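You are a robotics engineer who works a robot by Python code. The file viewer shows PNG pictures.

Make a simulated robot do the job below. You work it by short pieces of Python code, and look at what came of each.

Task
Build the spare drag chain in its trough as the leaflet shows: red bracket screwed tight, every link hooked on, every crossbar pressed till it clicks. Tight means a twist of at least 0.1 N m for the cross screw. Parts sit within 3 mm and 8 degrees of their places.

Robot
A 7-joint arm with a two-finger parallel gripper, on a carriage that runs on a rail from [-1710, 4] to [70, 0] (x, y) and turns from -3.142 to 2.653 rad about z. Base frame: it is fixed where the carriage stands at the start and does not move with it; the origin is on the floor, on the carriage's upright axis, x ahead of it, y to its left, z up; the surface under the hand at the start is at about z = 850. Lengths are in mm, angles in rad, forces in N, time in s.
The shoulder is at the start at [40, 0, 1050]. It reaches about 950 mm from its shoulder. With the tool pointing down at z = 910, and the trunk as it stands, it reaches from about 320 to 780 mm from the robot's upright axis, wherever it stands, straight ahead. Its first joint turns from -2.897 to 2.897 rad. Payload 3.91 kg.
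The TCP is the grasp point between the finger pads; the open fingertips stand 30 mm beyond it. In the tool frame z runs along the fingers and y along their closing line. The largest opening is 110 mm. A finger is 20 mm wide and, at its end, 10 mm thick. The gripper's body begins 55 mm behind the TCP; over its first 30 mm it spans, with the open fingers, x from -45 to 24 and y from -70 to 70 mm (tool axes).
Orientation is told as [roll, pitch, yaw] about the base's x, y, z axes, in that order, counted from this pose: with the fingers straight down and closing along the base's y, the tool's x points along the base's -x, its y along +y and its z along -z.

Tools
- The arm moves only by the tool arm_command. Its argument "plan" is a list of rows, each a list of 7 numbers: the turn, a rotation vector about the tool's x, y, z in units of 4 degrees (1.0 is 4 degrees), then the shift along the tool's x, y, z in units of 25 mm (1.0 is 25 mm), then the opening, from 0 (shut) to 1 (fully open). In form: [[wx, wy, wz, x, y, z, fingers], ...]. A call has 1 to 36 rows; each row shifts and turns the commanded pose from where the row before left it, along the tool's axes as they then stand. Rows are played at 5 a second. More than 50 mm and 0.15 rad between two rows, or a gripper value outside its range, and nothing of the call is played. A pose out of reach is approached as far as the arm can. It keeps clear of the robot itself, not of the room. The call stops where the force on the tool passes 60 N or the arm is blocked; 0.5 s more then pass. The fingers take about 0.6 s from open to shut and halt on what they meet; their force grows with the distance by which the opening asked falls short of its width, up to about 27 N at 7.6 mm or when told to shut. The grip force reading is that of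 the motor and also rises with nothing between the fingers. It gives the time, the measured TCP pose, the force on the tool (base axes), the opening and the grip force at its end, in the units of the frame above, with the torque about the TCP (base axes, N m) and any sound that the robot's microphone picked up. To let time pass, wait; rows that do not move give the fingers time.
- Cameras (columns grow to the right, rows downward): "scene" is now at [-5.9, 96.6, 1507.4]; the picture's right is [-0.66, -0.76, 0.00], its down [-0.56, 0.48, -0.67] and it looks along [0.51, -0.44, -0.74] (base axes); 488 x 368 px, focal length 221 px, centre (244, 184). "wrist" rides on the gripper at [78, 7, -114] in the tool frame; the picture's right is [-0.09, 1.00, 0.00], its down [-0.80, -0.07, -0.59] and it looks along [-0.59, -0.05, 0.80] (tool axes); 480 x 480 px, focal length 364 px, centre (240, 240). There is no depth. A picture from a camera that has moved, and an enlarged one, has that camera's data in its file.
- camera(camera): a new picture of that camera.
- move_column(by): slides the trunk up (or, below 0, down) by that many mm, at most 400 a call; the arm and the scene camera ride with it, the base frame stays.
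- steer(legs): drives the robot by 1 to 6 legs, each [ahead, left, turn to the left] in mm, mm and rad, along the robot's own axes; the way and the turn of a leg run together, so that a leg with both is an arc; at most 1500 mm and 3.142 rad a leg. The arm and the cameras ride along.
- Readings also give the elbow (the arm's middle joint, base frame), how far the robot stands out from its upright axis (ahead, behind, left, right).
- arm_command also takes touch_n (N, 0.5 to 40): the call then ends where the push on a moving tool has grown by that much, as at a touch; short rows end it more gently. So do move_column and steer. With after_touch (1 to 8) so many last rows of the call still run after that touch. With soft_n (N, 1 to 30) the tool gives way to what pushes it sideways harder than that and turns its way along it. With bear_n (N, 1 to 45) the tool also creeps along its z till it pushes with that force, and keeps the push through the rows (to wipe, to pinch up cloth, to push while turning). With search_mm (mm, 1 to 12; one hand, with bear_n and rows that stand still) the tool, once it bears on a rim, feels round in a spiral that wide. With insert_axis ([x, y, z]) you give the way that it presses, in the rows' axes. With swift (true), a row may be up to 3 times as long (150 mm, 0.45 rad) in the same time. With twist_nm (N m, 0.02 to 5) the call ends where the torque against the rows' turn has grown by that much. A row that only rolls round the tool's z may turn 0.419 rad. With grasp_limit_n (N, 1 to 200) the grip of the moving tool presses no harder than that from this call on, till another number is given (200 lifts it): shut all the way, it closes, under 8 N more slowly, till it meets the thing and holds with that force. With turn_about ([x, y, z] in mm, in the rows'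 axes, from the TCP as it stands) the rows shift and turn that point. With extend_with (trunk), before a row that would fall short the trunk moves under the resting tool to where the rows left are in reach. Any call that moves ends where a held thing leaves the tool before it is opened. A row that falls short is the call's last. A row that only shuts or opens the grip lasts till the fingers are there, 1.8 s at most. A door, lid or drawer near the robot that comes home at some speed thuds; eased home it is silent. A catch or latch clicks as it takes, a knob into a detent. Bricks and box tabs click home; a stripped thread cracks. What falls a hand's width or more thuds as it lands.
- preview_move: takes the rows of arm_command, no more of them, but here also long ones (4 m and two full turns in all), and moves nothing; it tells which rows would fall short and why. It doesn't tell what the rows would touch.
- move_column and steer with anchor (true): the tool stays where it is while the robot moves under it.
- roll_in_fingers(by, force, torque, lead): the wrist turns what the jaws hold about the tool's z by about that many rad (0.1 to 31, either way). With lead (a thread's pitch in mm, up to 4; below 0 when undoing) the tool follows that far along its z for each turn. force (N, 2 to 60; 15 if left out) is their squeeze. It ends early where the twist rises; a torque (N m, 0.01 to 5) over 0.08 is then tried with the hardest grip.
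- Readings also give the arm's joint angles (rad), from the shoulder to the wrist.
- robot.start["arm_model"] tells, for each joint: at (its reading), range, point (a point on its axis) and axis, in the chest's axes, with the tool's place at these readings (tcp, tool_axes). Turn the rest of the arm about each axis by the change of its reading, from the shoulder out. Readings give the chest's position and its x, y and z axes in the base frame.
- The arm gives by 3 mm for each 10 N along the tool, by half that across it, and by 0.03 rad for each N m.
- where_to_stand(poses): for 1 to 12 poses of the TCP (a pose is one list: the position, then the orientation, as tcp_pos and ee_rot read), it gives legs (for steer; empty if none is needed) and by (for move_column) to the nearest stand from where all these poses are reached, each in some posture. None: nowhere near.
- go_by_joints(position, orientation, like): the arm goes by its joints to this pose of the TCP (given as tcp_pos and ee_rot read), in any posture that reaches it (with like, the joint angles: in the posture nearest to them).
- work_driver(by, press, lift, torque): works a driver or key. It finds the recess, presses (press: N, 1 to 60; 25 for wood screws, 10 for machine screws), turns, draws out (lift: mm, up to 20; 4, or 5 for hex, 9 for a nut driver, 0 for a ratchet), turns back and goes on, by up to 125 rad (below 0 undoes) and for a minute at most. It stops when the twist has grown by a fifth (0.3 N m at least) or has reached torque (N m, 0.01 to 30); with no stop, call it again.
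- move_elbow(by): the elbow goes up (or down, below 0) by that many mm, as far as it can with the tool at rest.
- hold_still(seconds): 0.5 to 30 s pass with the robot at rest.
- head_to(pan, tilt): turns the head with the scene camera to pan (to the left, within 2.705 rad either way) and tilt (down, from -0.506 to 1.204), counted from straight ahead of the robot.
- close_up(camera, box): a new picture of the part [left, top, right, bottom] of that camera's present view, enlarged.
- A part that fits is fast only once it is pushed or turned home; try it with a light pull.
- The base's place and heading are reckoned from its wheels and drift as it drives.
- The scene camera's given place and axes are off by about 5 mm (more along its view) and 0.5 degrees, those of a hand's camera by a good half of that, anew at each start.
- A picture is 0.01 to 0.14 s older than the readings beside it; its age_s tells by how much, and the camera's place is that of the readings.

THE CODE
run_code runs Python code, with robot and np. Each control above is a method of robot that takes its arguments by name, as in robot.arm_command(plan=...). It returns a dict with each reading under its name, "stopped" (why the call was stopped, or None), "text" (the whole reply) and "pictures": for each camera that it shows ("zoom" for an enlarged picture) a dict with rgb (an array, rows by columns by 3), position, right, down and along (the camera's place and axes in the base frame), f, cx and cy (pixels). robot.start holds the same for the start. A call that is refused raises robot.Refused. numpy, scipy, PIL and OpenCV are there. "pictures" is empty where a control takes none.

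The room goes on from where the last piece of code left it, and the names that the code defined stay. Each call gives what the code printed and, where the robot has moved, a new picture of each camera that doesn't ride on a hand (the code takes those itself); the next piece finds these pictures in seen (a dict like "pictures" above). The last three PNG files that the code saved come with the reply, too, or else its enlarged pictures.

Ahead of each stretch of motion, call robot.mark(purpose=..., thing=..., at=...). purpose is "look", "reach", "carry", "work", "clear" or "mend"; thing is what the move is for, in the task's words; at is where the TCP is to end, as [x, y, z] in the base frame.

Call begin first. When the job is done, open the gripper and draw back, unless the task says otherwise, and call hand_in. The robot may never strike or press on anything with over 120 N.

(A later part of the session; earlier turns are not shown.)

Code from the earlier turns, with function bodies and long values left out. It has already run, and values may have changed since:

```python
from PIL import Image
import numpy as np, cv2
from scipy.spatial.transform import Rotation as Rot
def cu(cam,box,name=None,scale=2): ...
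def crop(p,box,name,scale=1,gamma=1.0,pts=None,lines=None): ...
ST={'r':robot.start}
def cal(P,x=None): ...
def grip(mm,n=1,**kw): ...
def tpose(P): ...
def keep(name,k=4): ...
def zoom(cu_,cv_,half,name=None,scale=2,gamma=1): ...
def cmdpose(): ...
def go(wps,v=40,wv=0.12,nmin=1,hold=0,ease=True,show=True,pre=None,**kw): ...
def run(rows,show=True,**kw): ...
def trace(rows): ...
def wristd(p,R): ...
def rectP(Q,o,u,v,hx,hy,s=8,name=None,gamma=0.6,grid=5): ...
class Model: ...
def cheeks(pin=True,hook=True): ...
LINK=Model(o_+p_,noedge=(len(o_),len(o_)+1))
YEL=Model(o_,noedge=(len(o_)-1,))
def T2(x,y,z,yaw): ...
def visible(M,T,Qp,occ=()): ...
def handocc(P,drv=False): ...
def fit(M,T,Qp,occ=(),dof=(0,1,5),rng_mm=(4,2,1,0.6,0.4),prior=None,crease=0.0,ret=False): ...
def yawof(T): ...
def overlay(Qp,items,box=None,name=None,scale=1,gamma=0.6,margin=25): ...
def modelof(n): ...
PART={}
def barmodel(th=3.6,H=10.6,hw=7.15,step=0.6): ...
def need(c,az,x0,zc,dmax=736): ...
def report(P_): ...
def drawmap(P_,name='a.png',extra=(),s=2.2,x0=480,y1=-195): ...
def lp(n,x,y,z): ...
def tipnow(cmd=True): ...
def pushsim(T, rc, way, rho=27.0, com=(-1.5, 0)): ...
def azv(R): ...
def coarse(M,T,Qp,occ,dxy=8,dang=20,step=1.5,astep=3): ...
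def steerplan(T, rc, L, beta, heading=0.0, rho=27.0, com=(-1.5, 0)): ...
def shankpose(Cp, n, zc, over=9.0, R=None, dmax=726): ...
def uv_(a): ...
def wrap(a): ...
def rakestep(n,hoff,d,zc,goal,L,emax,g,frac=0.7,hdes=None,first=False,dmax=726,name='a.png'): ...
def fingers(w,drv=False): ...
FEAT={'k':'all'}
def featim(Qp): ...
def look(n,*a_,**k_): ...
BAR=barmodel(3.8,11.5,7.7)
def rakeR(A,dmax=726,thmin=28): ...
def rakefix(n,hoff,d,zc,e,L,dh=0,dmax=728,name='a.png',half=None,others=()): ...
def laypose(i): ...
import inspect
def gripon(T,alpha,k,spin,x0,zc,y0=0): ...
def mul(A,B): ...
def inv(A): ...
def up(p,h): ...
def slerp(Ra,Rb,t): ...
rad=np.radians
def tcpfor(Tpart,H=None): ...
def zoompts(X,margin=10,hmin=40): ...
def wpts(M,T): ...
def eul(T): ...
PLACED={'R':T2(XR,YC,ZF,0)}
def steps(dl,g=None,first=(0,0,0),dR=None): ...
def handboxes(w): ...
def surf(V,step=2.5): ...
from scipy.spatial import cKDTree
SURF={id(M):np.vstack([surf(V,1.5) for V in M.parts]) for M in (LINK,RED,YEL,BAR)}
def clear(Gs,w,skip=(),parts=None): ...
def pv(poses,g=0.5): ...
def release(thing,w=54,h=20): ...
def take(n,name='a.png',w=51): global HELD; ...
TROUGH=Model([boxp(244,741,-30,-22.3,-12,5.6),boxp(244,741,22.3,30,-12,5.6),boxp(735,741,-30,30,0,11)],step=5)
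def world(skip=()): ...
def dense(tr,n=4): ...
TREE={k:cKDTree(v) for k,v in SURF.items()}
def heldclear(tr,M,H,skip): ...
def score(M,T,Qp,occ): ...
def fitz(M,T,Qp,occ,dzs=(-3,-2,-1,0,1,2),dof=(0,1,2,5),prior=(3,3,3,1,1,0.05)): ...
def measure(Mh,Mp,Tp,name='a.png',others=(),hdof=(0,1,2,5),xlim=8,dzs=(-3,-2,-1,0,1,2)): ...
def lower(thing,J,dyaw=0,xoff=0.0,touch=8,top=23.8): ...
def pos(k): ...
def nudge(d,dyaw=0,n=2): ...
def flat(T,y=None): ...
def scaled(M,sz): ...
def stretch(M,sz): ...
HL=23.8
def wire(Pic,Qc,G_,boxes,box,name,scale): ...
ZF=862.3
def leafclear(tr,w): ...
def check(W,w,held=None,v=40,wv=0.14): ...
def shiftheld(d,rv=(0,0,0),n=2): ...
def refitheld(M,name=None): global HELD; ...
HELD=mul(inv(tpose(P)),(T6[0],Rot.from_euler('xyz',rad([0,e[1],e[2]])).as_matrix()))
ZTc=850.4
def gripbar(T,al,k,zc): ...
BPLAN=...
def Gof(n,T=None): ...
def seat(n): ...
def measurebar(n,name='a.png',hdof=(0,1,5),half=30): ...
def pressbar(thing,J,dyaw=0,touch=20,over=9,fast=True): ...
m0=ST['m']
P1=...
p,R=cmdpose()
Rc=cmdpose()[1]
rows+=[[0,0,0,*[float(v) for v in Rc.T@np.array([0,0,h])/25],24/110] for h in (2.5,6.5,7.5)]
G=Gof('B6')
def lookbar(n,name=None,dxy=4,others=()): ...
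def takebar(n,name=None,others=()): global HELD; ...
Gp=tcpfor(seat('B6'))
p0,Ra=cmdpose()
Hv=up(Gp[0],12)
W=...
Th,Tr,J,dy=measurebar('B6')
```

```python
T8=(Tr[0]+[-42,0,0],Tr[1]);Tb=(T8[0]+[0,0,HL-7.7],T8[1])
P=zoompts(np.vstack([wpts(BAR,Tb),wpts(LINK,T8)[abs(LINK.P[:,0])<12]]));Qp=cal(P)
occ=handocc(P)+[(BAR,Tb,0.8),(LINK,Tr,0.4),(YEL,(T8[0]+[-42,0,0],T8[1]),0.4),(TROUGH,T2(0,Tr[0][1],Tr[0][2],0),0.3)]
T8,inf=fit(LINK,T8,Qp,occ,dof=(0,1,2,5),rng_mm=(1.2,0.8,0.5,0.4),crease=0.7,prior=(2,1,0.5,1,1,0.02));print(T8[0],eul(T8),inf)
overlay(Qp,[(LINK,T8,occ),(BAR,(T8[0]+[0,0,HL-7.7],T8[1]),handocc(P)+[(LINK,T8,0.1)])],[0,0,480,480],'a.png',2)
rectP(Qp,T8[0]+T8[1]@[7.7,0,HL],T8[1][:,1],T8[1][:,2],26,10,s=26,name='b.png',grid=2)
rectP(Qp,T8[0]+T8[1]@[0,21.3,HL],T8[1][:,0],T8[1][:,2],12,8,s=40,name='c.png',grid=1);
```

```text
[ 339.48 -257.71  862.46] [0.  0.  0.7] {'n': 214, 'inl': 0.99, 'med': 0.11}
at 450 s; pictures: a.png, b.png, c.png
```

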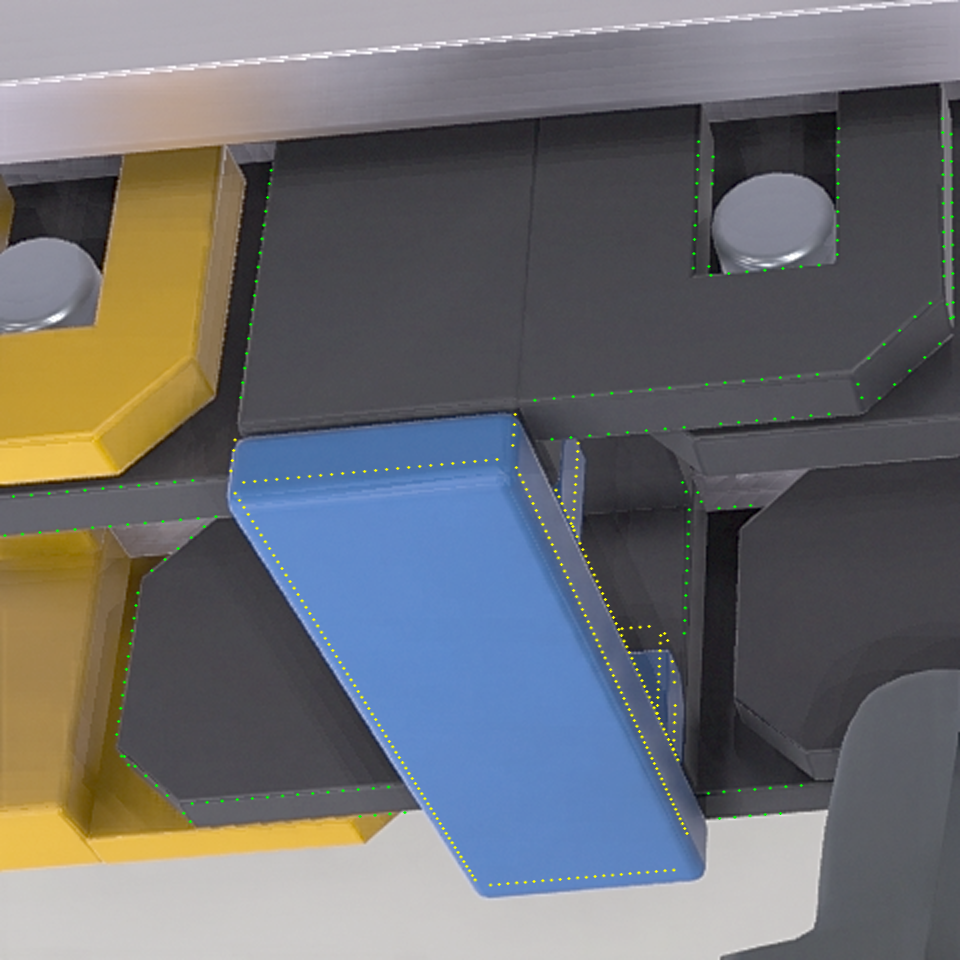

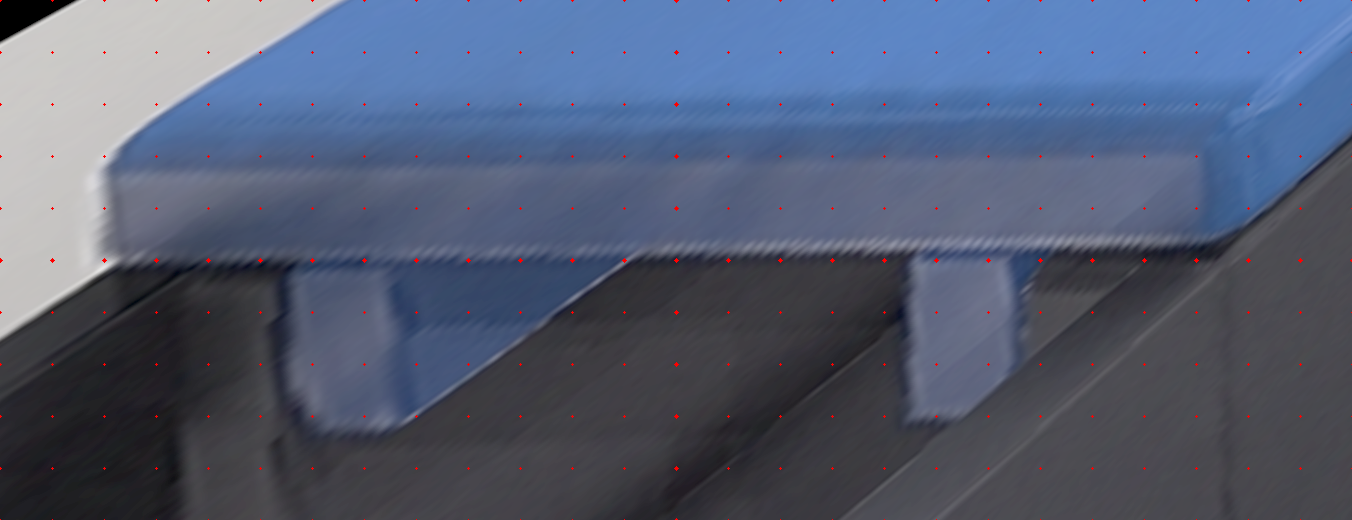

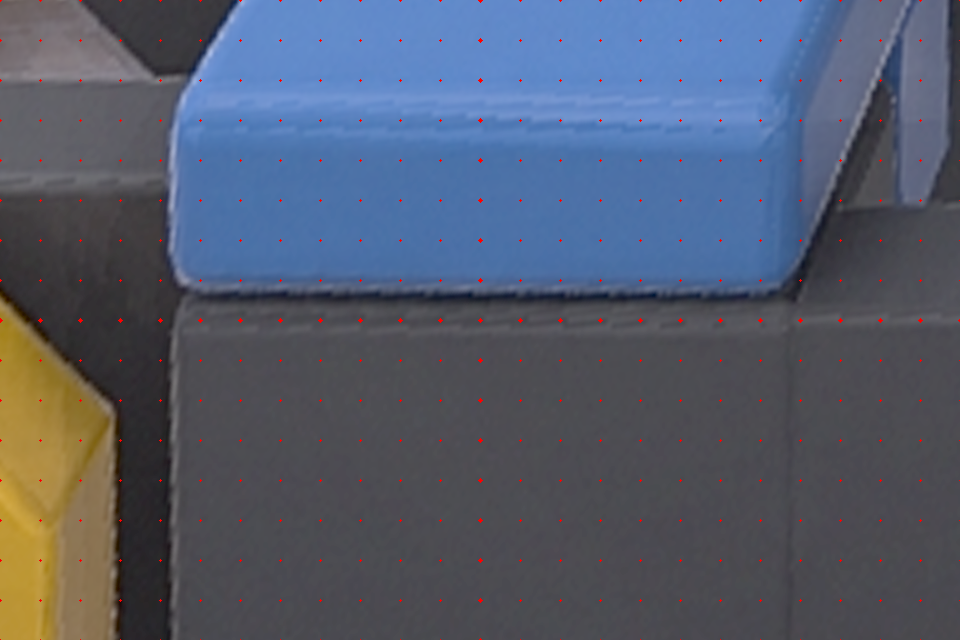

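```python
TAB=7.0
def barmodel2(th=4.7,hw=7.7,hl=21.3,c=0.47):
    V=[]
    for sx in(1,-1):
        for sy in(1,-1):
            for z,sz in((TAB,-1),(TAB+th,1)):
                V+=[[sx*hw,sy*(hl-c),z-sz*c],[sx*(hw-c),sy*hl,z-sz*c],[sx*(hw-c),sy*(hl-c),z]]
    tabs=[np.array([[x,sg*y,z] for x in (-hw+0.2,hw-0.2) for y,z in [(9.4,0),(12.2,0),(13.8,2.4),(13.8,TAB),(9.4,TAB)]]) for sg in (1,-1)]
    return Model([np.array(V)]+tabs,step=0.6)
FEAT['k']='blue'
for th in (4.4,4.7,5.0):
    M=barmodel2(th);Tb,inf=fit(M,(T8[0]+[0,0,HL-TAB],T8[1]),Qp,handocc(P)+[(LINK,T8,0.1)],dof=(0,1,2,5),rng_mm=(1,0.6,0.4))
    Pm,Qm,Thm,Trm=ST['m'];Tc,i2=fit(M,Thm,Qm,handocc(Pm),dof=(0,1,2,5),rng_mm=(1,0.6,0.4))
    P7,Q7=ST['picB7'];T7,i3=fit(M,T2(626.34,-628.21,849.5,rad(-49.2)),Q7,handocc(P7),dof=(0,1,2,5),rng_mm=(1,0.6,0.4))
    P8,Q8=ST['picB8'];T88,i4=fit(M,T2(590.99,-330.66,850.4,rad(-39)),Q8,handocc(P8),dof=(0,1,2,5),rng_mm=(1,0.6,0.4))
    print(th,len(M.P),'seated',(Tb[0]-T8[0]-[0,0,HL-TAB]).round(2),inf,'\n   held',Tc[0].round(2),i2,'\n   B7',T7[0].round(2),i3,'B8',T88[0].round(2),i4)
FEAT['k']='all'
M=barmodel2(4.7);FEAT['k']='blue';Tb,inf=fit(M,(T8[0]+[0,0,HL-TAB],T8[1]),Qp,handocc(P)+[(LINK,T8,0.1)],dof=(0,1,2,5),rng_mm=(1,0.6,0.4));FEAT['k']='all'
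overlay(Qp,[(M,Tb,handocc(P)+[(LINK,T8,0.1)])],[0,0,480,480],'a.png',2);
```

```text
4.4 958 seated [1.91 6.42 4.62] {'n': 167, 'inl': 0.99, 'med': 0.08} 
   held [ 380.46 -258.9   890.81] {'n': 118, 'inl': 0.97, 'med': 0.08} 
   B7 [ 626.3  -628.1   850.17] {'n': 223, 'inl': 0.96, 'med': 0.06} B8 [ 591.47 -330.11  852.56] {'n': 186, 'inl': 1.0, 'med': 0.08}
4.7 958 seated [1.55 5.42 3.69] {'n': 169, 'inl': 0.97, 'med': 0.08} 
   held [ 380.42 -260.19  889.8 ] {'n': 114, 'inl': 1.0, 'med': 0.09} 
   B7 [ 626.27 -628.06  849.9 ] {'n': 224, 'inl': 0.98, 'med': 0.07} B8 [ 591.51 -330.1   852.69] {'n': 186, 'inl': 1.0, 'med': 0.06}
5.0 966 seated [1.11 4.15 2.61] {'n': 171, 'inl': 0.94, 'med': 0.08} 
   held [ 380.42 -261.61  888.71] {'n': 104, 'inl': 0.93, 'med': 0.07} 
   B7 [ 626.48 -628.37  849.33] {'n': 225, 'inl': 0.96, 'med': 0.01} B8 [ 591.62 -330.01  853.16] {'n': 169, 'inl': 0.98, 'med': 0.02}
at 450 s; pictures: a.png
```

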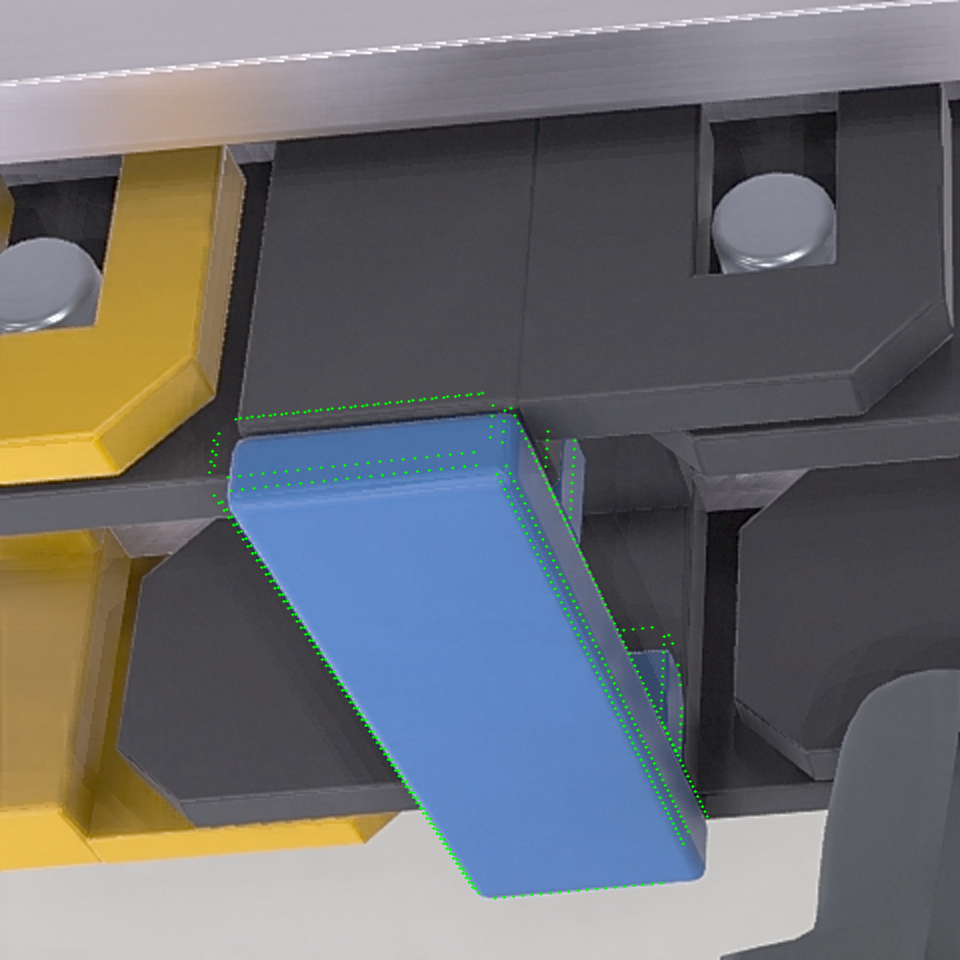

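```python
M=barmodel2(4.7)
for a_ in ('N1','N2','P','T','parts','planes'): setattr(BAR,a_,getattr(M,a_))
SURF[id(BAR)]=np.vstack([surf(V,1.5) for V in BAR.parts]);TREE[id(BAR)]=cKDTree(SURF[id(BAR)])
for f_ in (seat,pressbar,measurebar):
    exec(inspect.getsource(f_).replace('7.7','TAB'),globals())
r=pressbar('crossbar 2',np.array([-0.8,-1.8,10.5]),-0.2)
Th,Tr,J,dy=measurebar('B6')
```

```text
t 452.9 p [ 380.86 -247.78  913.03] e [0.004, -0.487, -1.563] F [0.1, -0.9, 0.1] T [-0.02, -0.01, -0.02] w 14.9 gf 27.4 
  q [-0.461, 0.487, -1.098, 2.492, 0.117, 0.145, 0.922] STOP: stopped in row 12: the force on the tool changed by as much as was asked; the commanded po ['heard: snap']
  meas-cmd [0.06 0.15 0.  ] [-0.75 -4.53 -0.12]
 went down 10.8 of 10.5
 bar [ 381.14 -257.41  879.47] [-0.05 -0.27  0.32] {'n': 89, 'inl': 0.98, 'med': 0.08} slip [ 0.02 -0.03 -0.01]
 link [ 381.01 -257.91  862.31] [0.   0.   0.76] {'n': 170, 'inl': 0.98, 'med': 0.08} 0.5 was [ 380.2 -259.3  862.3]
 bar-seat [0.12 0.5  0.36] dyaw -0.44
at 453 s; pictures: scene, a.png
```

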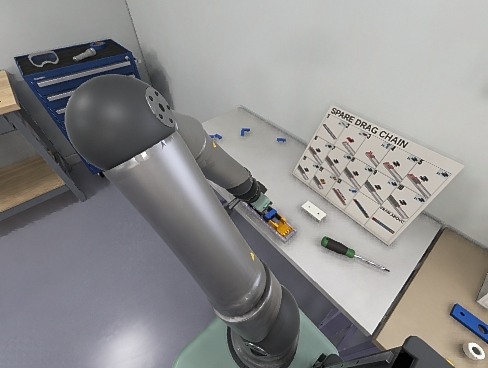

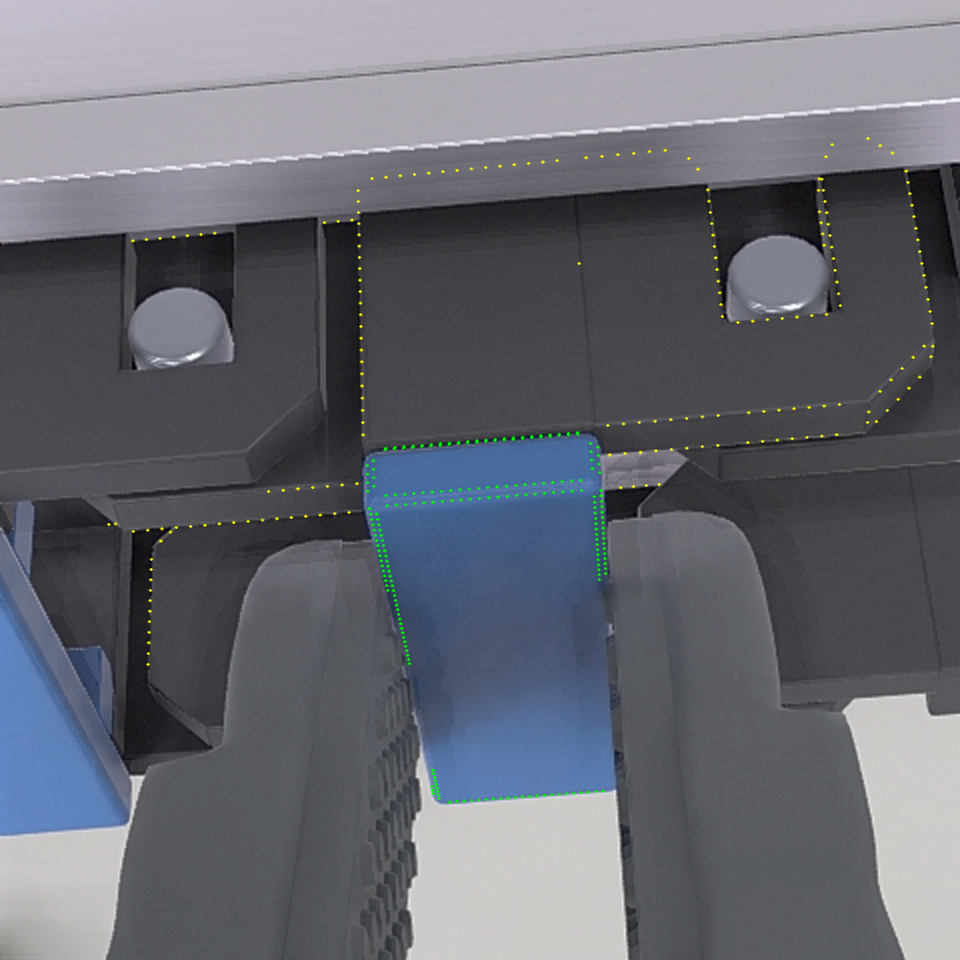

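```python
def done(n,thing,w=24,h=15):
    j=BPLAN[n][3];PLACED['b%d'%j]=T2(*PLACED[j][0][:2],ZF+HL-TAB,0);release(thing,w,h)
BPLAN['B7']=(28,0,7.0,6,0);BPLAN['B2']=(36,0,7.0,2,0);BPLAN['B1']=(44,2,7.0,1,0)
for k in PLACED:
    if k not in ('R',) and not isinstance(k,str): PLACED[k]=T2(PLACED[k][0][0],-259.2,ZF,0)
print({k:v[0][0].round(1) for k,v in PLACED.items()})
G=Gof('B7');done('B6','crossbar 2');p0,Ra=cmdpose()
W=[(p0+[10,-12,12],slerp(Ra,G[1],0.03),26),([520,-425,945],slerp(Ra,G[1],0.55),44),(G[0]+[-14,26,38],slerp(Ra,G[1],0.97),52),(G[0]+[-2,3,20],G[1],52)]
check(W,52)
robot.mark(purpose='reach',thing='crossbar 3',at=[float(v) for v in G[0].round(1)])
go(W,v=44,wv=0.14)
lookbar('B7',name='a.png');print(wristd(*Gof('B7')))
P=keep('B7h',2); Image.fromarray(P['rgb'][:660]).save('b.png')
```

```text
{'R': np.float64(673.6), 1: np.float64(631.3), 2: np.float64(588.9), 3: np.float64(547.7), 4: np.float64(506.0), 5: np.float64(464.9), 6: np.float64(423.8), 7: np.float64(380.2), 8: np.float64(338.4), 9: np.float64(296.2), 'b8': np.float64(338.4)}
t 454.3 p [ 380.94 -248.14  928.29] e [0.004, -0.487, -1.563] F [-0.1, 0.6, 0.4] T [0.01, 0.03, -0.02] w 23.8 gf 0.2 
  q [-0.531, 0.463, -1.178, 2.485, 0.098, 0.192, 0.922] STOP: None []
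  meas-cmd [ 0.13 -0.22  0.26] [-1.56 -4.53 -0.15]
14 rows; hand {5: 16.9, 6: 15.4, 7: 16.2, 8: 16.5, 9: 21.7, 'b8': 7.6, 'b7': 11.7, 'B7': 12.6} leaflet 43.8 held  every row is in reach
t 457.4 p [ 620.51 -619.58  909.7 ] e [-0.003, -0.493, -0.859] F [-0.6, -0.4, -0.4] T [0.02, 0.03, -0.02] w 51.8 gf 0.1 
  q [0.845, 1.101, -0.108, 0.862, 0.155, 0.691, -0.106] STOP: None []
  meas-cmd [ 0.59 -0.08  1.12] [-5.11 -0.88 -1.5 ]
  B7 [ 626.25 -627.87  850.4 ] -49.2 {'n': 207, 'inl': 1.0, 'med': 0.05} moved [-0.3 -0.1  0. ] [ 0.  0. -0.]
  zfree [ 626.71 -628.39  849.84] {'n': 206, 'inl': 1.0, 'med': 0.06} -> [ 626.48 -628.13  850.12]
707.1670140208279
at 457 s; pictures: scene, a.png, b.png
```

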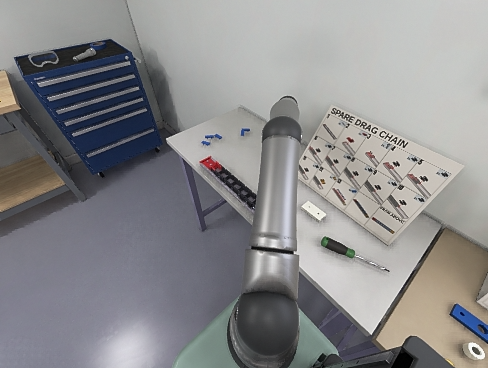

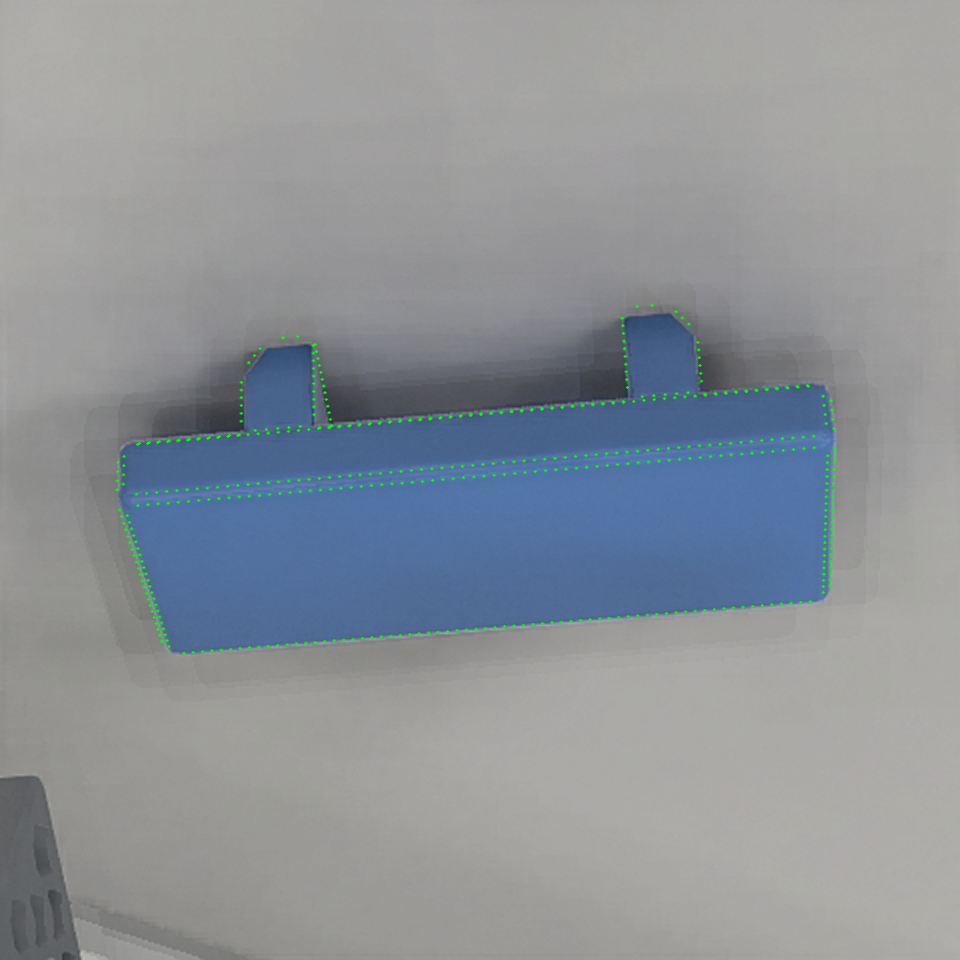

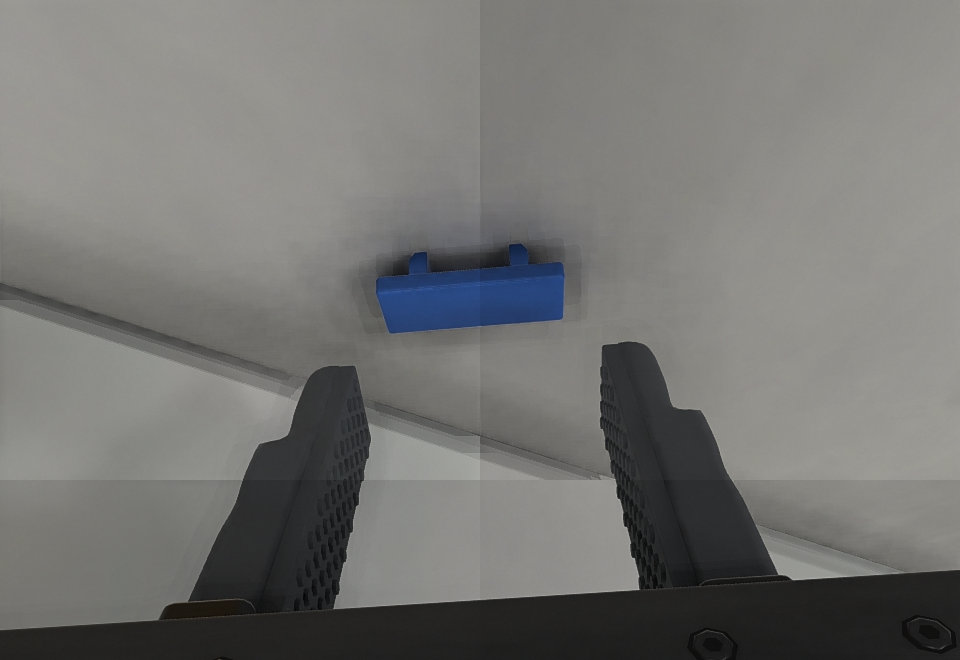

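```python
TAB=6.4;M=barmodel2(4.7)
for a_ in ('N1','N2','P','T','parts','planes'): setattr(BAR,a_,getattr(M,a_))
SURF[id(BAR)]=np.vstack([surf(V,1.5) for V in BAR.parts]);TREE[id(BAR)]=cKDTree(SURF[id(BAR)])
exec(inspect.getsource(gripbar).replace('9.6-zc','9.0-zc'),globals())
for n in ('B7','B2','B1'): b=list(BPLAN[n]);b[2]=6.2;BPLAN[n]=tuple(b)
def corner(G_):
    c=[G_[0]+G_[1]@[x,0,30] for x in (10,-10)];return min(c,key=lambda v:v[2])
takebar('B7',name='a.png')
print('corner in bar frame',(PART['B7'][1].T@(corner(tpose(ST['look'][0]))-PART['B7'][0])).round(2))
```

```text
t 458.5 p [ 622.21 -621.68  887.08] e [-0.004, -0.493, -0.856] F [0.0, -0.2, 0.0] T [-0.02, -0.02, -0.01] w 50.1 gf 0.0 
  q [0.848, 1.143, -0.105, 0.84, 0.157, 0.672, -0.11] STOP: None []
  meas-cmd [ 0.39  1.04 -0.7 ] [-5.39 -0.16  1.76]
t 459.3 p [ 622.11 -621.64  887.05] e [-0.004, -0.492, -0.856] F [0.8, 0.8, -1.1] T [0.02, -0.01, -0.01] w 41.8 gf 27.1 
  q [0.848, 1.143, -0.105, 0.84, 0.157, 0.674, -0.11] STOP: None ['mean force: [-0.06, 0.37, -0.16]']
  meas-cmd [ 0.23  0.98 -0.56] [-4.81  0.2   1.67]
  B7 [ 626.79 -627.19  850.4 ] -50.6 {'n': 179, 'inl': 0.99, 'med': 0.04} moved [0.3 0.9 0. ] [ 0.   0.  -1.3]
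  zfree [ 626.66 -627.    850.56] {'n': 179, 'inl': 0.98, 'med': 0.03} -> [ 626.73 -627.1   850.48]
 HELD [10.98  0.05 35.61] nominal [11.24  0.   36.36] [ 0.28 -0.02 -1.42]
corner in bar frame [-1.78 -0.08  5.41]
at 459 s; pictures: scene, a.png
```

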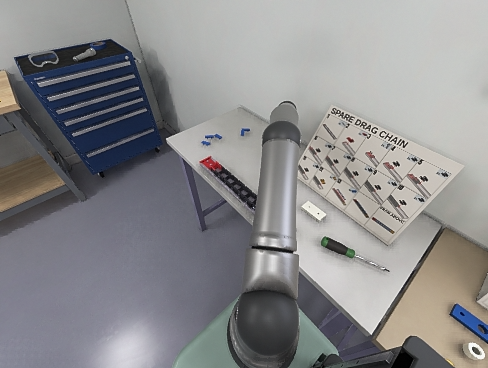

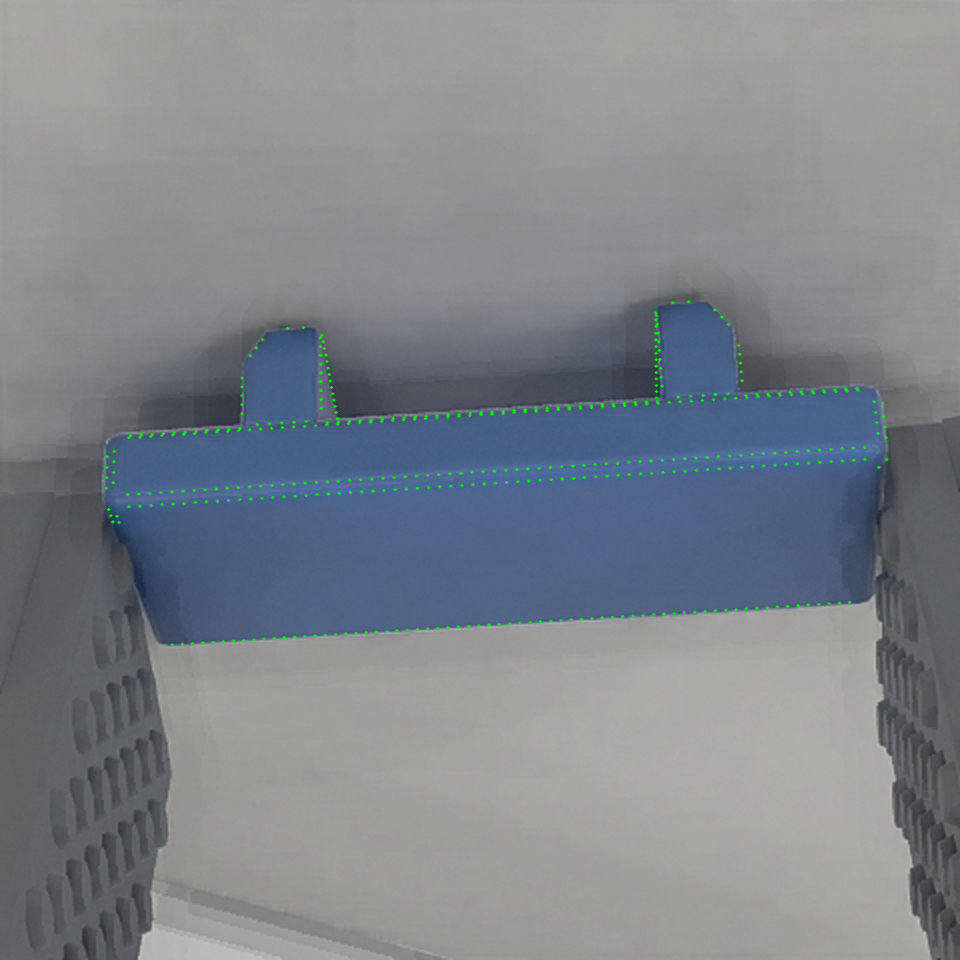

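```python
PLACED[6]=T2(422.3,-259.2,ZF,0);PLACED[5]=T2(464.2,-259.2,ZF,0)
Gp=tcpfor(seat('B7')); p0,Ra=cmdpose();Hv=up(Gp[0],11)
W=[(p0+[-4,10,24],slerp(Ra,Gp[1],0.02),0),([545,-440,Hv[2]+10],slerp(Ra,Gp[1],0.45),0),(Hv+[10,-22,11],slerp(Ra,Gp[1],0.98),0),(Hv,Gp[1],0)]
check(W,42,'B7')
robot.mark(purpose='carry',thing='crossbar 3',at=[float(v) for v in Gp[0].round(1)])
go(W,v=42,wv=0.14,hold=1); del PART['B7']
Th,Tr,J,dy=measurebar('B7',hdof=(0,1,2,4,5))
```

```text
14 rows; hand {'table': 9.6, 4: 24.3, 5: 15.4, 6: 7.4, 7: 14.8} leaflet 40.5 held {5: 9.4, 6: 5.0, 7: 11.0} every row is in reach
t 462.5 p [ 414.53 -259.01  927.93] e [-0.007, -0.493, 0.031] F [0.0, -0.1, -0.3] T [-0.02, 0.02, 0.0] w 41.8 gf 27.3 
  q [1.773, 0.414, 0.963, 2.412, 0.284, 0.18, -1.206] STOP: None []
  meas-cmd [-0.63  0.29  0.66] [-2.62 -1.15  2.61]
 bar [ 421.37 -259.09  891.67] [-0.16 -1.28  0.37] {'n': 167, 'inl': 0.95, 'med': 0.05} slip [ 0.16 -0.09 -0.43]
 link [ 422.69 -258.98  862.76] [0.   0.   0.37] {'n': 206, 'inl': 1.0, 'med': 0.14} 0.52 was [ 422.3 -259.2  862.3]
 bar-seat [-1.32 -0.1  11.52] dyaw 0.0
at 462 s; pictures: scene, a.png
```

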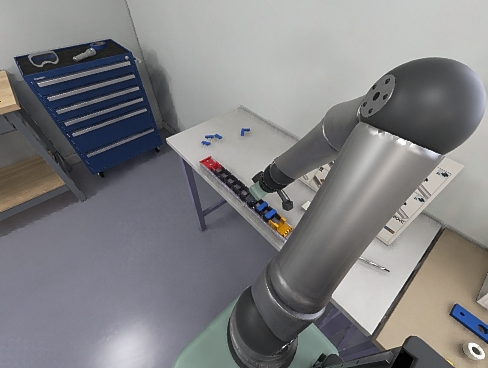

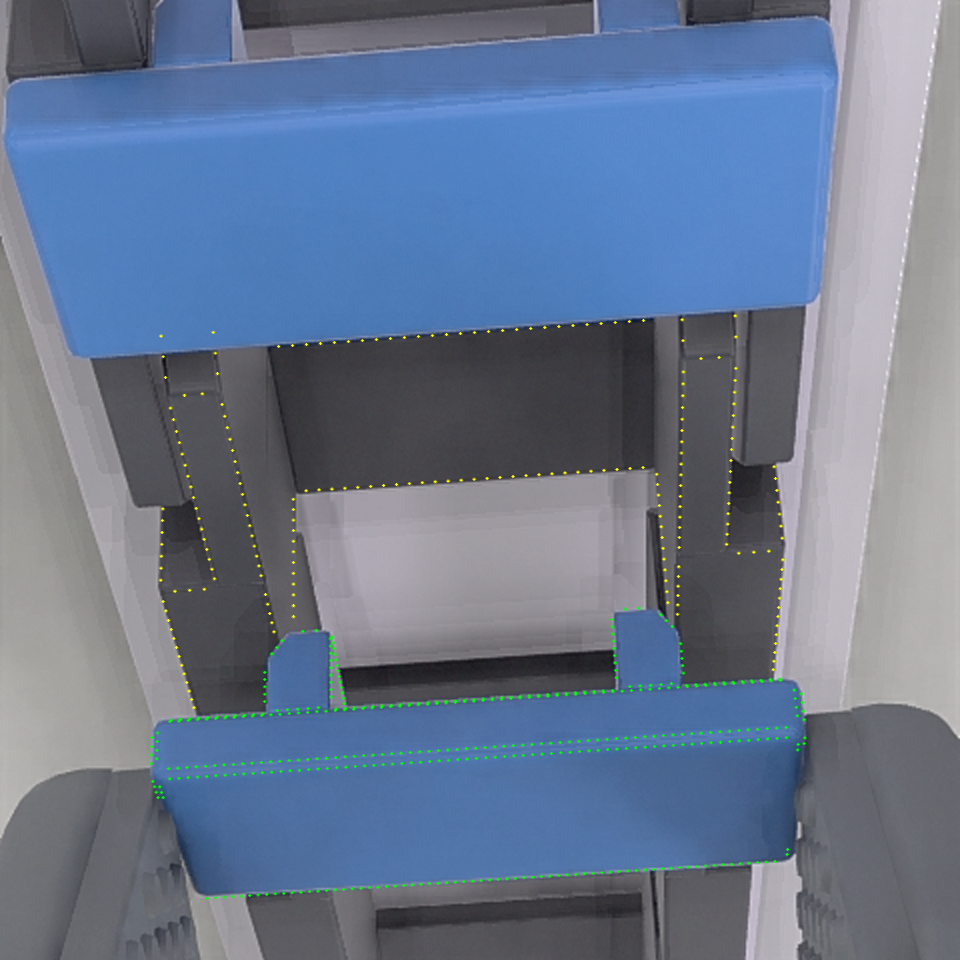

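```python
r=pressbar('crossbar 3',np.array([-0.9,-0.05,J[2]]),0)
Th,Tr,J,dy=measurebar('B7',hdof=(0,1,2,4,5))
```

```text
t 465.0 p [ 416.34 -260.01  917.18] e [-0.005, -0.494, 0.029] F [0.9, 0.4, 3.3] T [-0.02, 0.0, -0.02] w 41.8 gf 26.7 
  q [1.738, 0.443, 0.929, 2.412, 0.271, 0.148, -1.203] STOP: stopped in row 10: the force on the tool changed by as much as was asked; the commanded po ['heard: snap']
  meas-cmd [ 0.34 -0.76  0.  ] [-1.4  -2.24  1.13]
 went down 10.2 of 11.5
 bar [ 423.59 -260.08  880.67] [-0.08 -0.87  0.34] {'n': 161, 'inl': 1.0, 'med': 0.04} slip [-0.04 -0.13 -0.03]
 link [ 423.79 -259.64  862.34] [0.   0.   0.42] {'n': 155, 'inl': 0.99, 'med': 0.09} 0.51 was [ 422.3 -259.2  862.3]
 bar-seat [-0.2  -0.44  0.93] dyaw -0.08
at 465 s; pictures: scene, a.png
```

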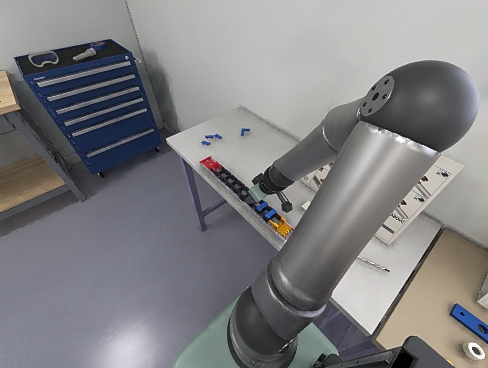

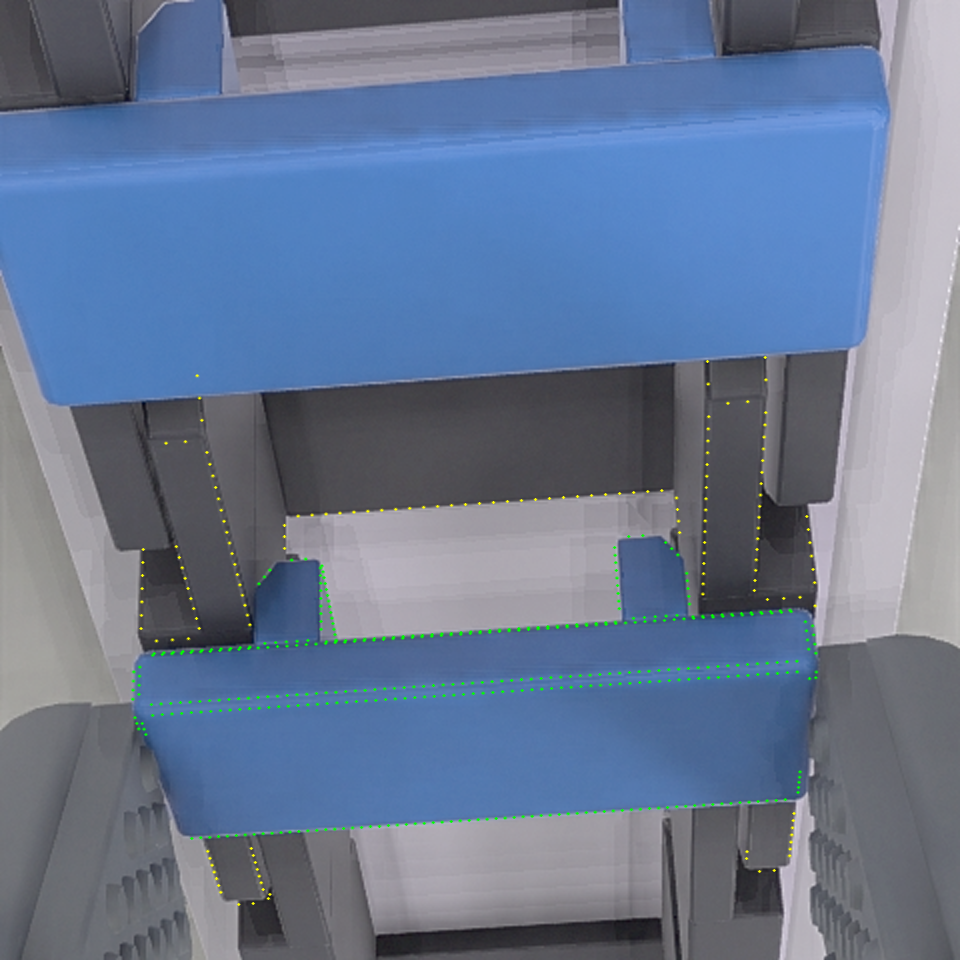

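```python
done('B7','crossbar 3',w=50,h=12)
def checkbars(js,name='a.png',dx=0,dy=0):
    Ts={j:(PLACED[j][0]+[dx,dy,0],PLACED[j][1]) for j in js}
    P=zoompts(np.vstack([wpts(BAR,(T[0]+[0,0,HL-TAB],T[1])) for T in Ts.values()]+[wpts(LINK,Ts[js[0]])]));Qp=cal(P);items=[]
    for j,T in Ts.items():
        nb=[(M,(To[0]+[dx,dy,0],To[1]),0.5) for k,(M,To) in world([j]).items() if np.linalg.norm(To[0]-T[0])<100]
        occ=handocc(P)+nb+[(TROUGH,T2(0,T[0][1],T[0][2],0),0.3)];out=[]
        for d in [(0,0,0),(1,0,0),(-1,0,0),(0,1,0),(0,-1,0),(0,0,1),(0,0,-1)]:
            T1,inf=fit(LINK,(T[0]+d,T[1]),Qp,occ,dof=(0,1,2,5),rng_mm=(1,0.6,0.4),crease=0.7,prior=(2,2,0.7,1,1,0.02));out.append((score(LINK,T1,Qp,occ),T1,inf))
        s,T1,inf=max(out,key=lambda x:x[0]);Tb0=(T1[0]+[0,0,HL-TAB],T1[1]);oc=handocc(P)+[(M,To,0.5) for k,(M,To) in world([j,'b%d'%j]).items() if isinstance(k,str) and k[0]=='b']
        Tb,i2=fit(BAR,Tb0,Qp,oc,dof=(0,1,2,5),rng_mm=(1,0.6,0.4),prior=(0.3,0.3,2,1,1,0.02))
        print(j,'link',T1[0].round(2),eul(T1)[2],inf,'bar off',(Tb[0]-Tb0[0]).round(2),i2);items+=[(LINK,T1,occ),(BAR,Tb0,oc+[(LINK,T1,0.0)])]
    a=overlay(Qp,items,[0,0,480,480],None,1.6);Image.fromarray(np.hstack([a,crop(P,[0,0,480,480],None,1.6,0.6)])).save(name)
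checkbars([6,7],dx=0.5)
```

```text
t 466.3 p [ 415.4  -259.72  928.6 ] e [-0.007, -0.494, 0.027] F [-0.2, -1.2, -0.5] T [-0.01, 0.01, 0.0] w 50.2 gf 0.1 
  q [1.772, 0.412, 0.965, 2.41, 0.281, 0.182, -1.197] STOP: None []
  meas-cmd [-0.62 -0.44 -0.58] [-3.19 -2.32 -0.94]
6 link [ 422.54 -258.84  862.4 ] 0.14 {'n': 168, 'inl': 0.98, 'med': 0.16} bar off [-0.66  0.01  0.75] {'n': 204, 'inl': 0.97, 'med': 0.12}
7 link [ 380.46 -259.21  862.63] 1.16 {'n': 108, 'inl': 1.0, 'med': 0.06} bar off [-0.45  0.01  0.14] {'n': 147, 'inl': 1.0, 'med': 0.05}
at 466 s; pictures: scene, a.png
```

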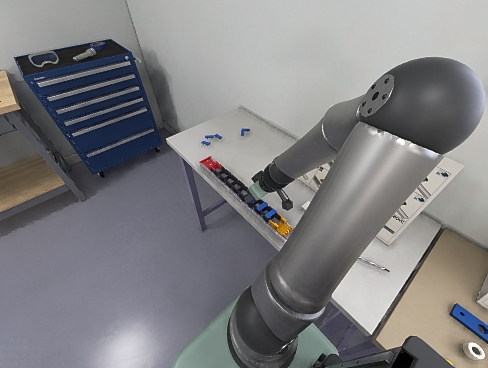

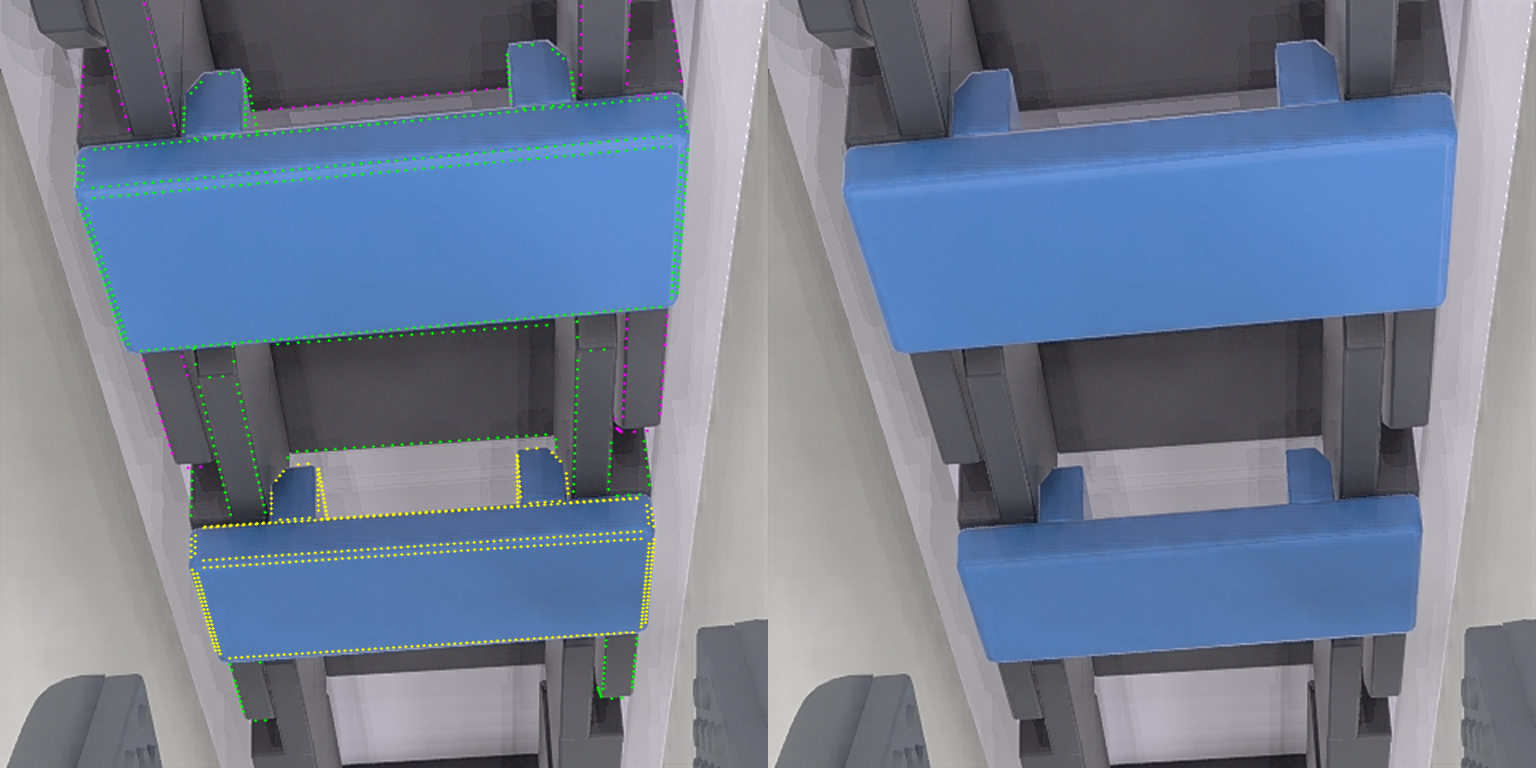

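```python
for n in ('B4','B5','B3'): b=list(BPLAN[n]);b[2]=2.6;BPLAN[n]=tuple(b)
G=Gof('B4');p0,Ra=cmdpose()
W=[(p0+[14,-12,12],slerp(Ra,G[1],0.03),48),([610,-395,944],slerp(Ra,G[1],0.55),36),(G[0]+[-26,18,38],slerp(Ra,G[1],0.97),28),(G[0]+[-2,2,21],G[1],28)]
check(W,40)
robot.mark(purpose='reach',thing='crossbar 4',at=[float(v) for v in G[0].round(1)])
go(W,v=44,wv=0.14)
lookbar('B4',name='a.png',others=['B1']);lookbar('B1',name='b.png',others=['B4']);print(wristd(*Gof('B4')),clear([Gof('B4')],24))
```

```text
14 rows; hand {'table': 22.7, 3: 23.4, 4: 18.5, 5: 17.5, 6: 10.7, 7: 20.2, 'b6': 7.2, 'B4': 11.9} leaflet 104.8 held  every row is in reach
t 469.5 p [ 784.37 -510.97  903.2 ] e [-0.007, -0.645, -0.739] F [-0.6, 0.5, 0.7] T [-0.02, -0.01, -0.02] w 29.0 gf 0.1 
  q [0.546, 1.22, -0.271, 0.707, 0.25, 0.595, 0.023] STOP: None []
  meas-cmd [ 0.33  1.77 -0.77] [-3.29  4.19  1.04]
  B4 [ 794.12 -521.69  850.4 ] 47.4 {'n': 138, 'inl': 0.93, 'med': 0.04} moved [-0.7  1.1  0. ] [0. 0. 0.]
  zfree [ 1386.85 -1232.23   216.43] {'n': 78, 'inl': 0.96, 'med': 0.2} -> [ 794.86 -522.59  849.6 ]
  B1 [ 805.15 -552.67  850.4 ] 137.6 {'n': 127, 'inl': 0.99, 'med': 0.04} moved [-1.1  0.8  0. ] [0.  0.  0.2]
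  zfree [ 806.75 -555.16  849.  ] {'n': 128, 'inl': 1.0, 'med': 0.03} -> [ 805.95 -553.91  849.7 ]
723.0259879272961 {'table': 0.9, 'B4': 4.3, 'B1': 7.5}
at 470 s; pictures: scene, a.png, b.png
```

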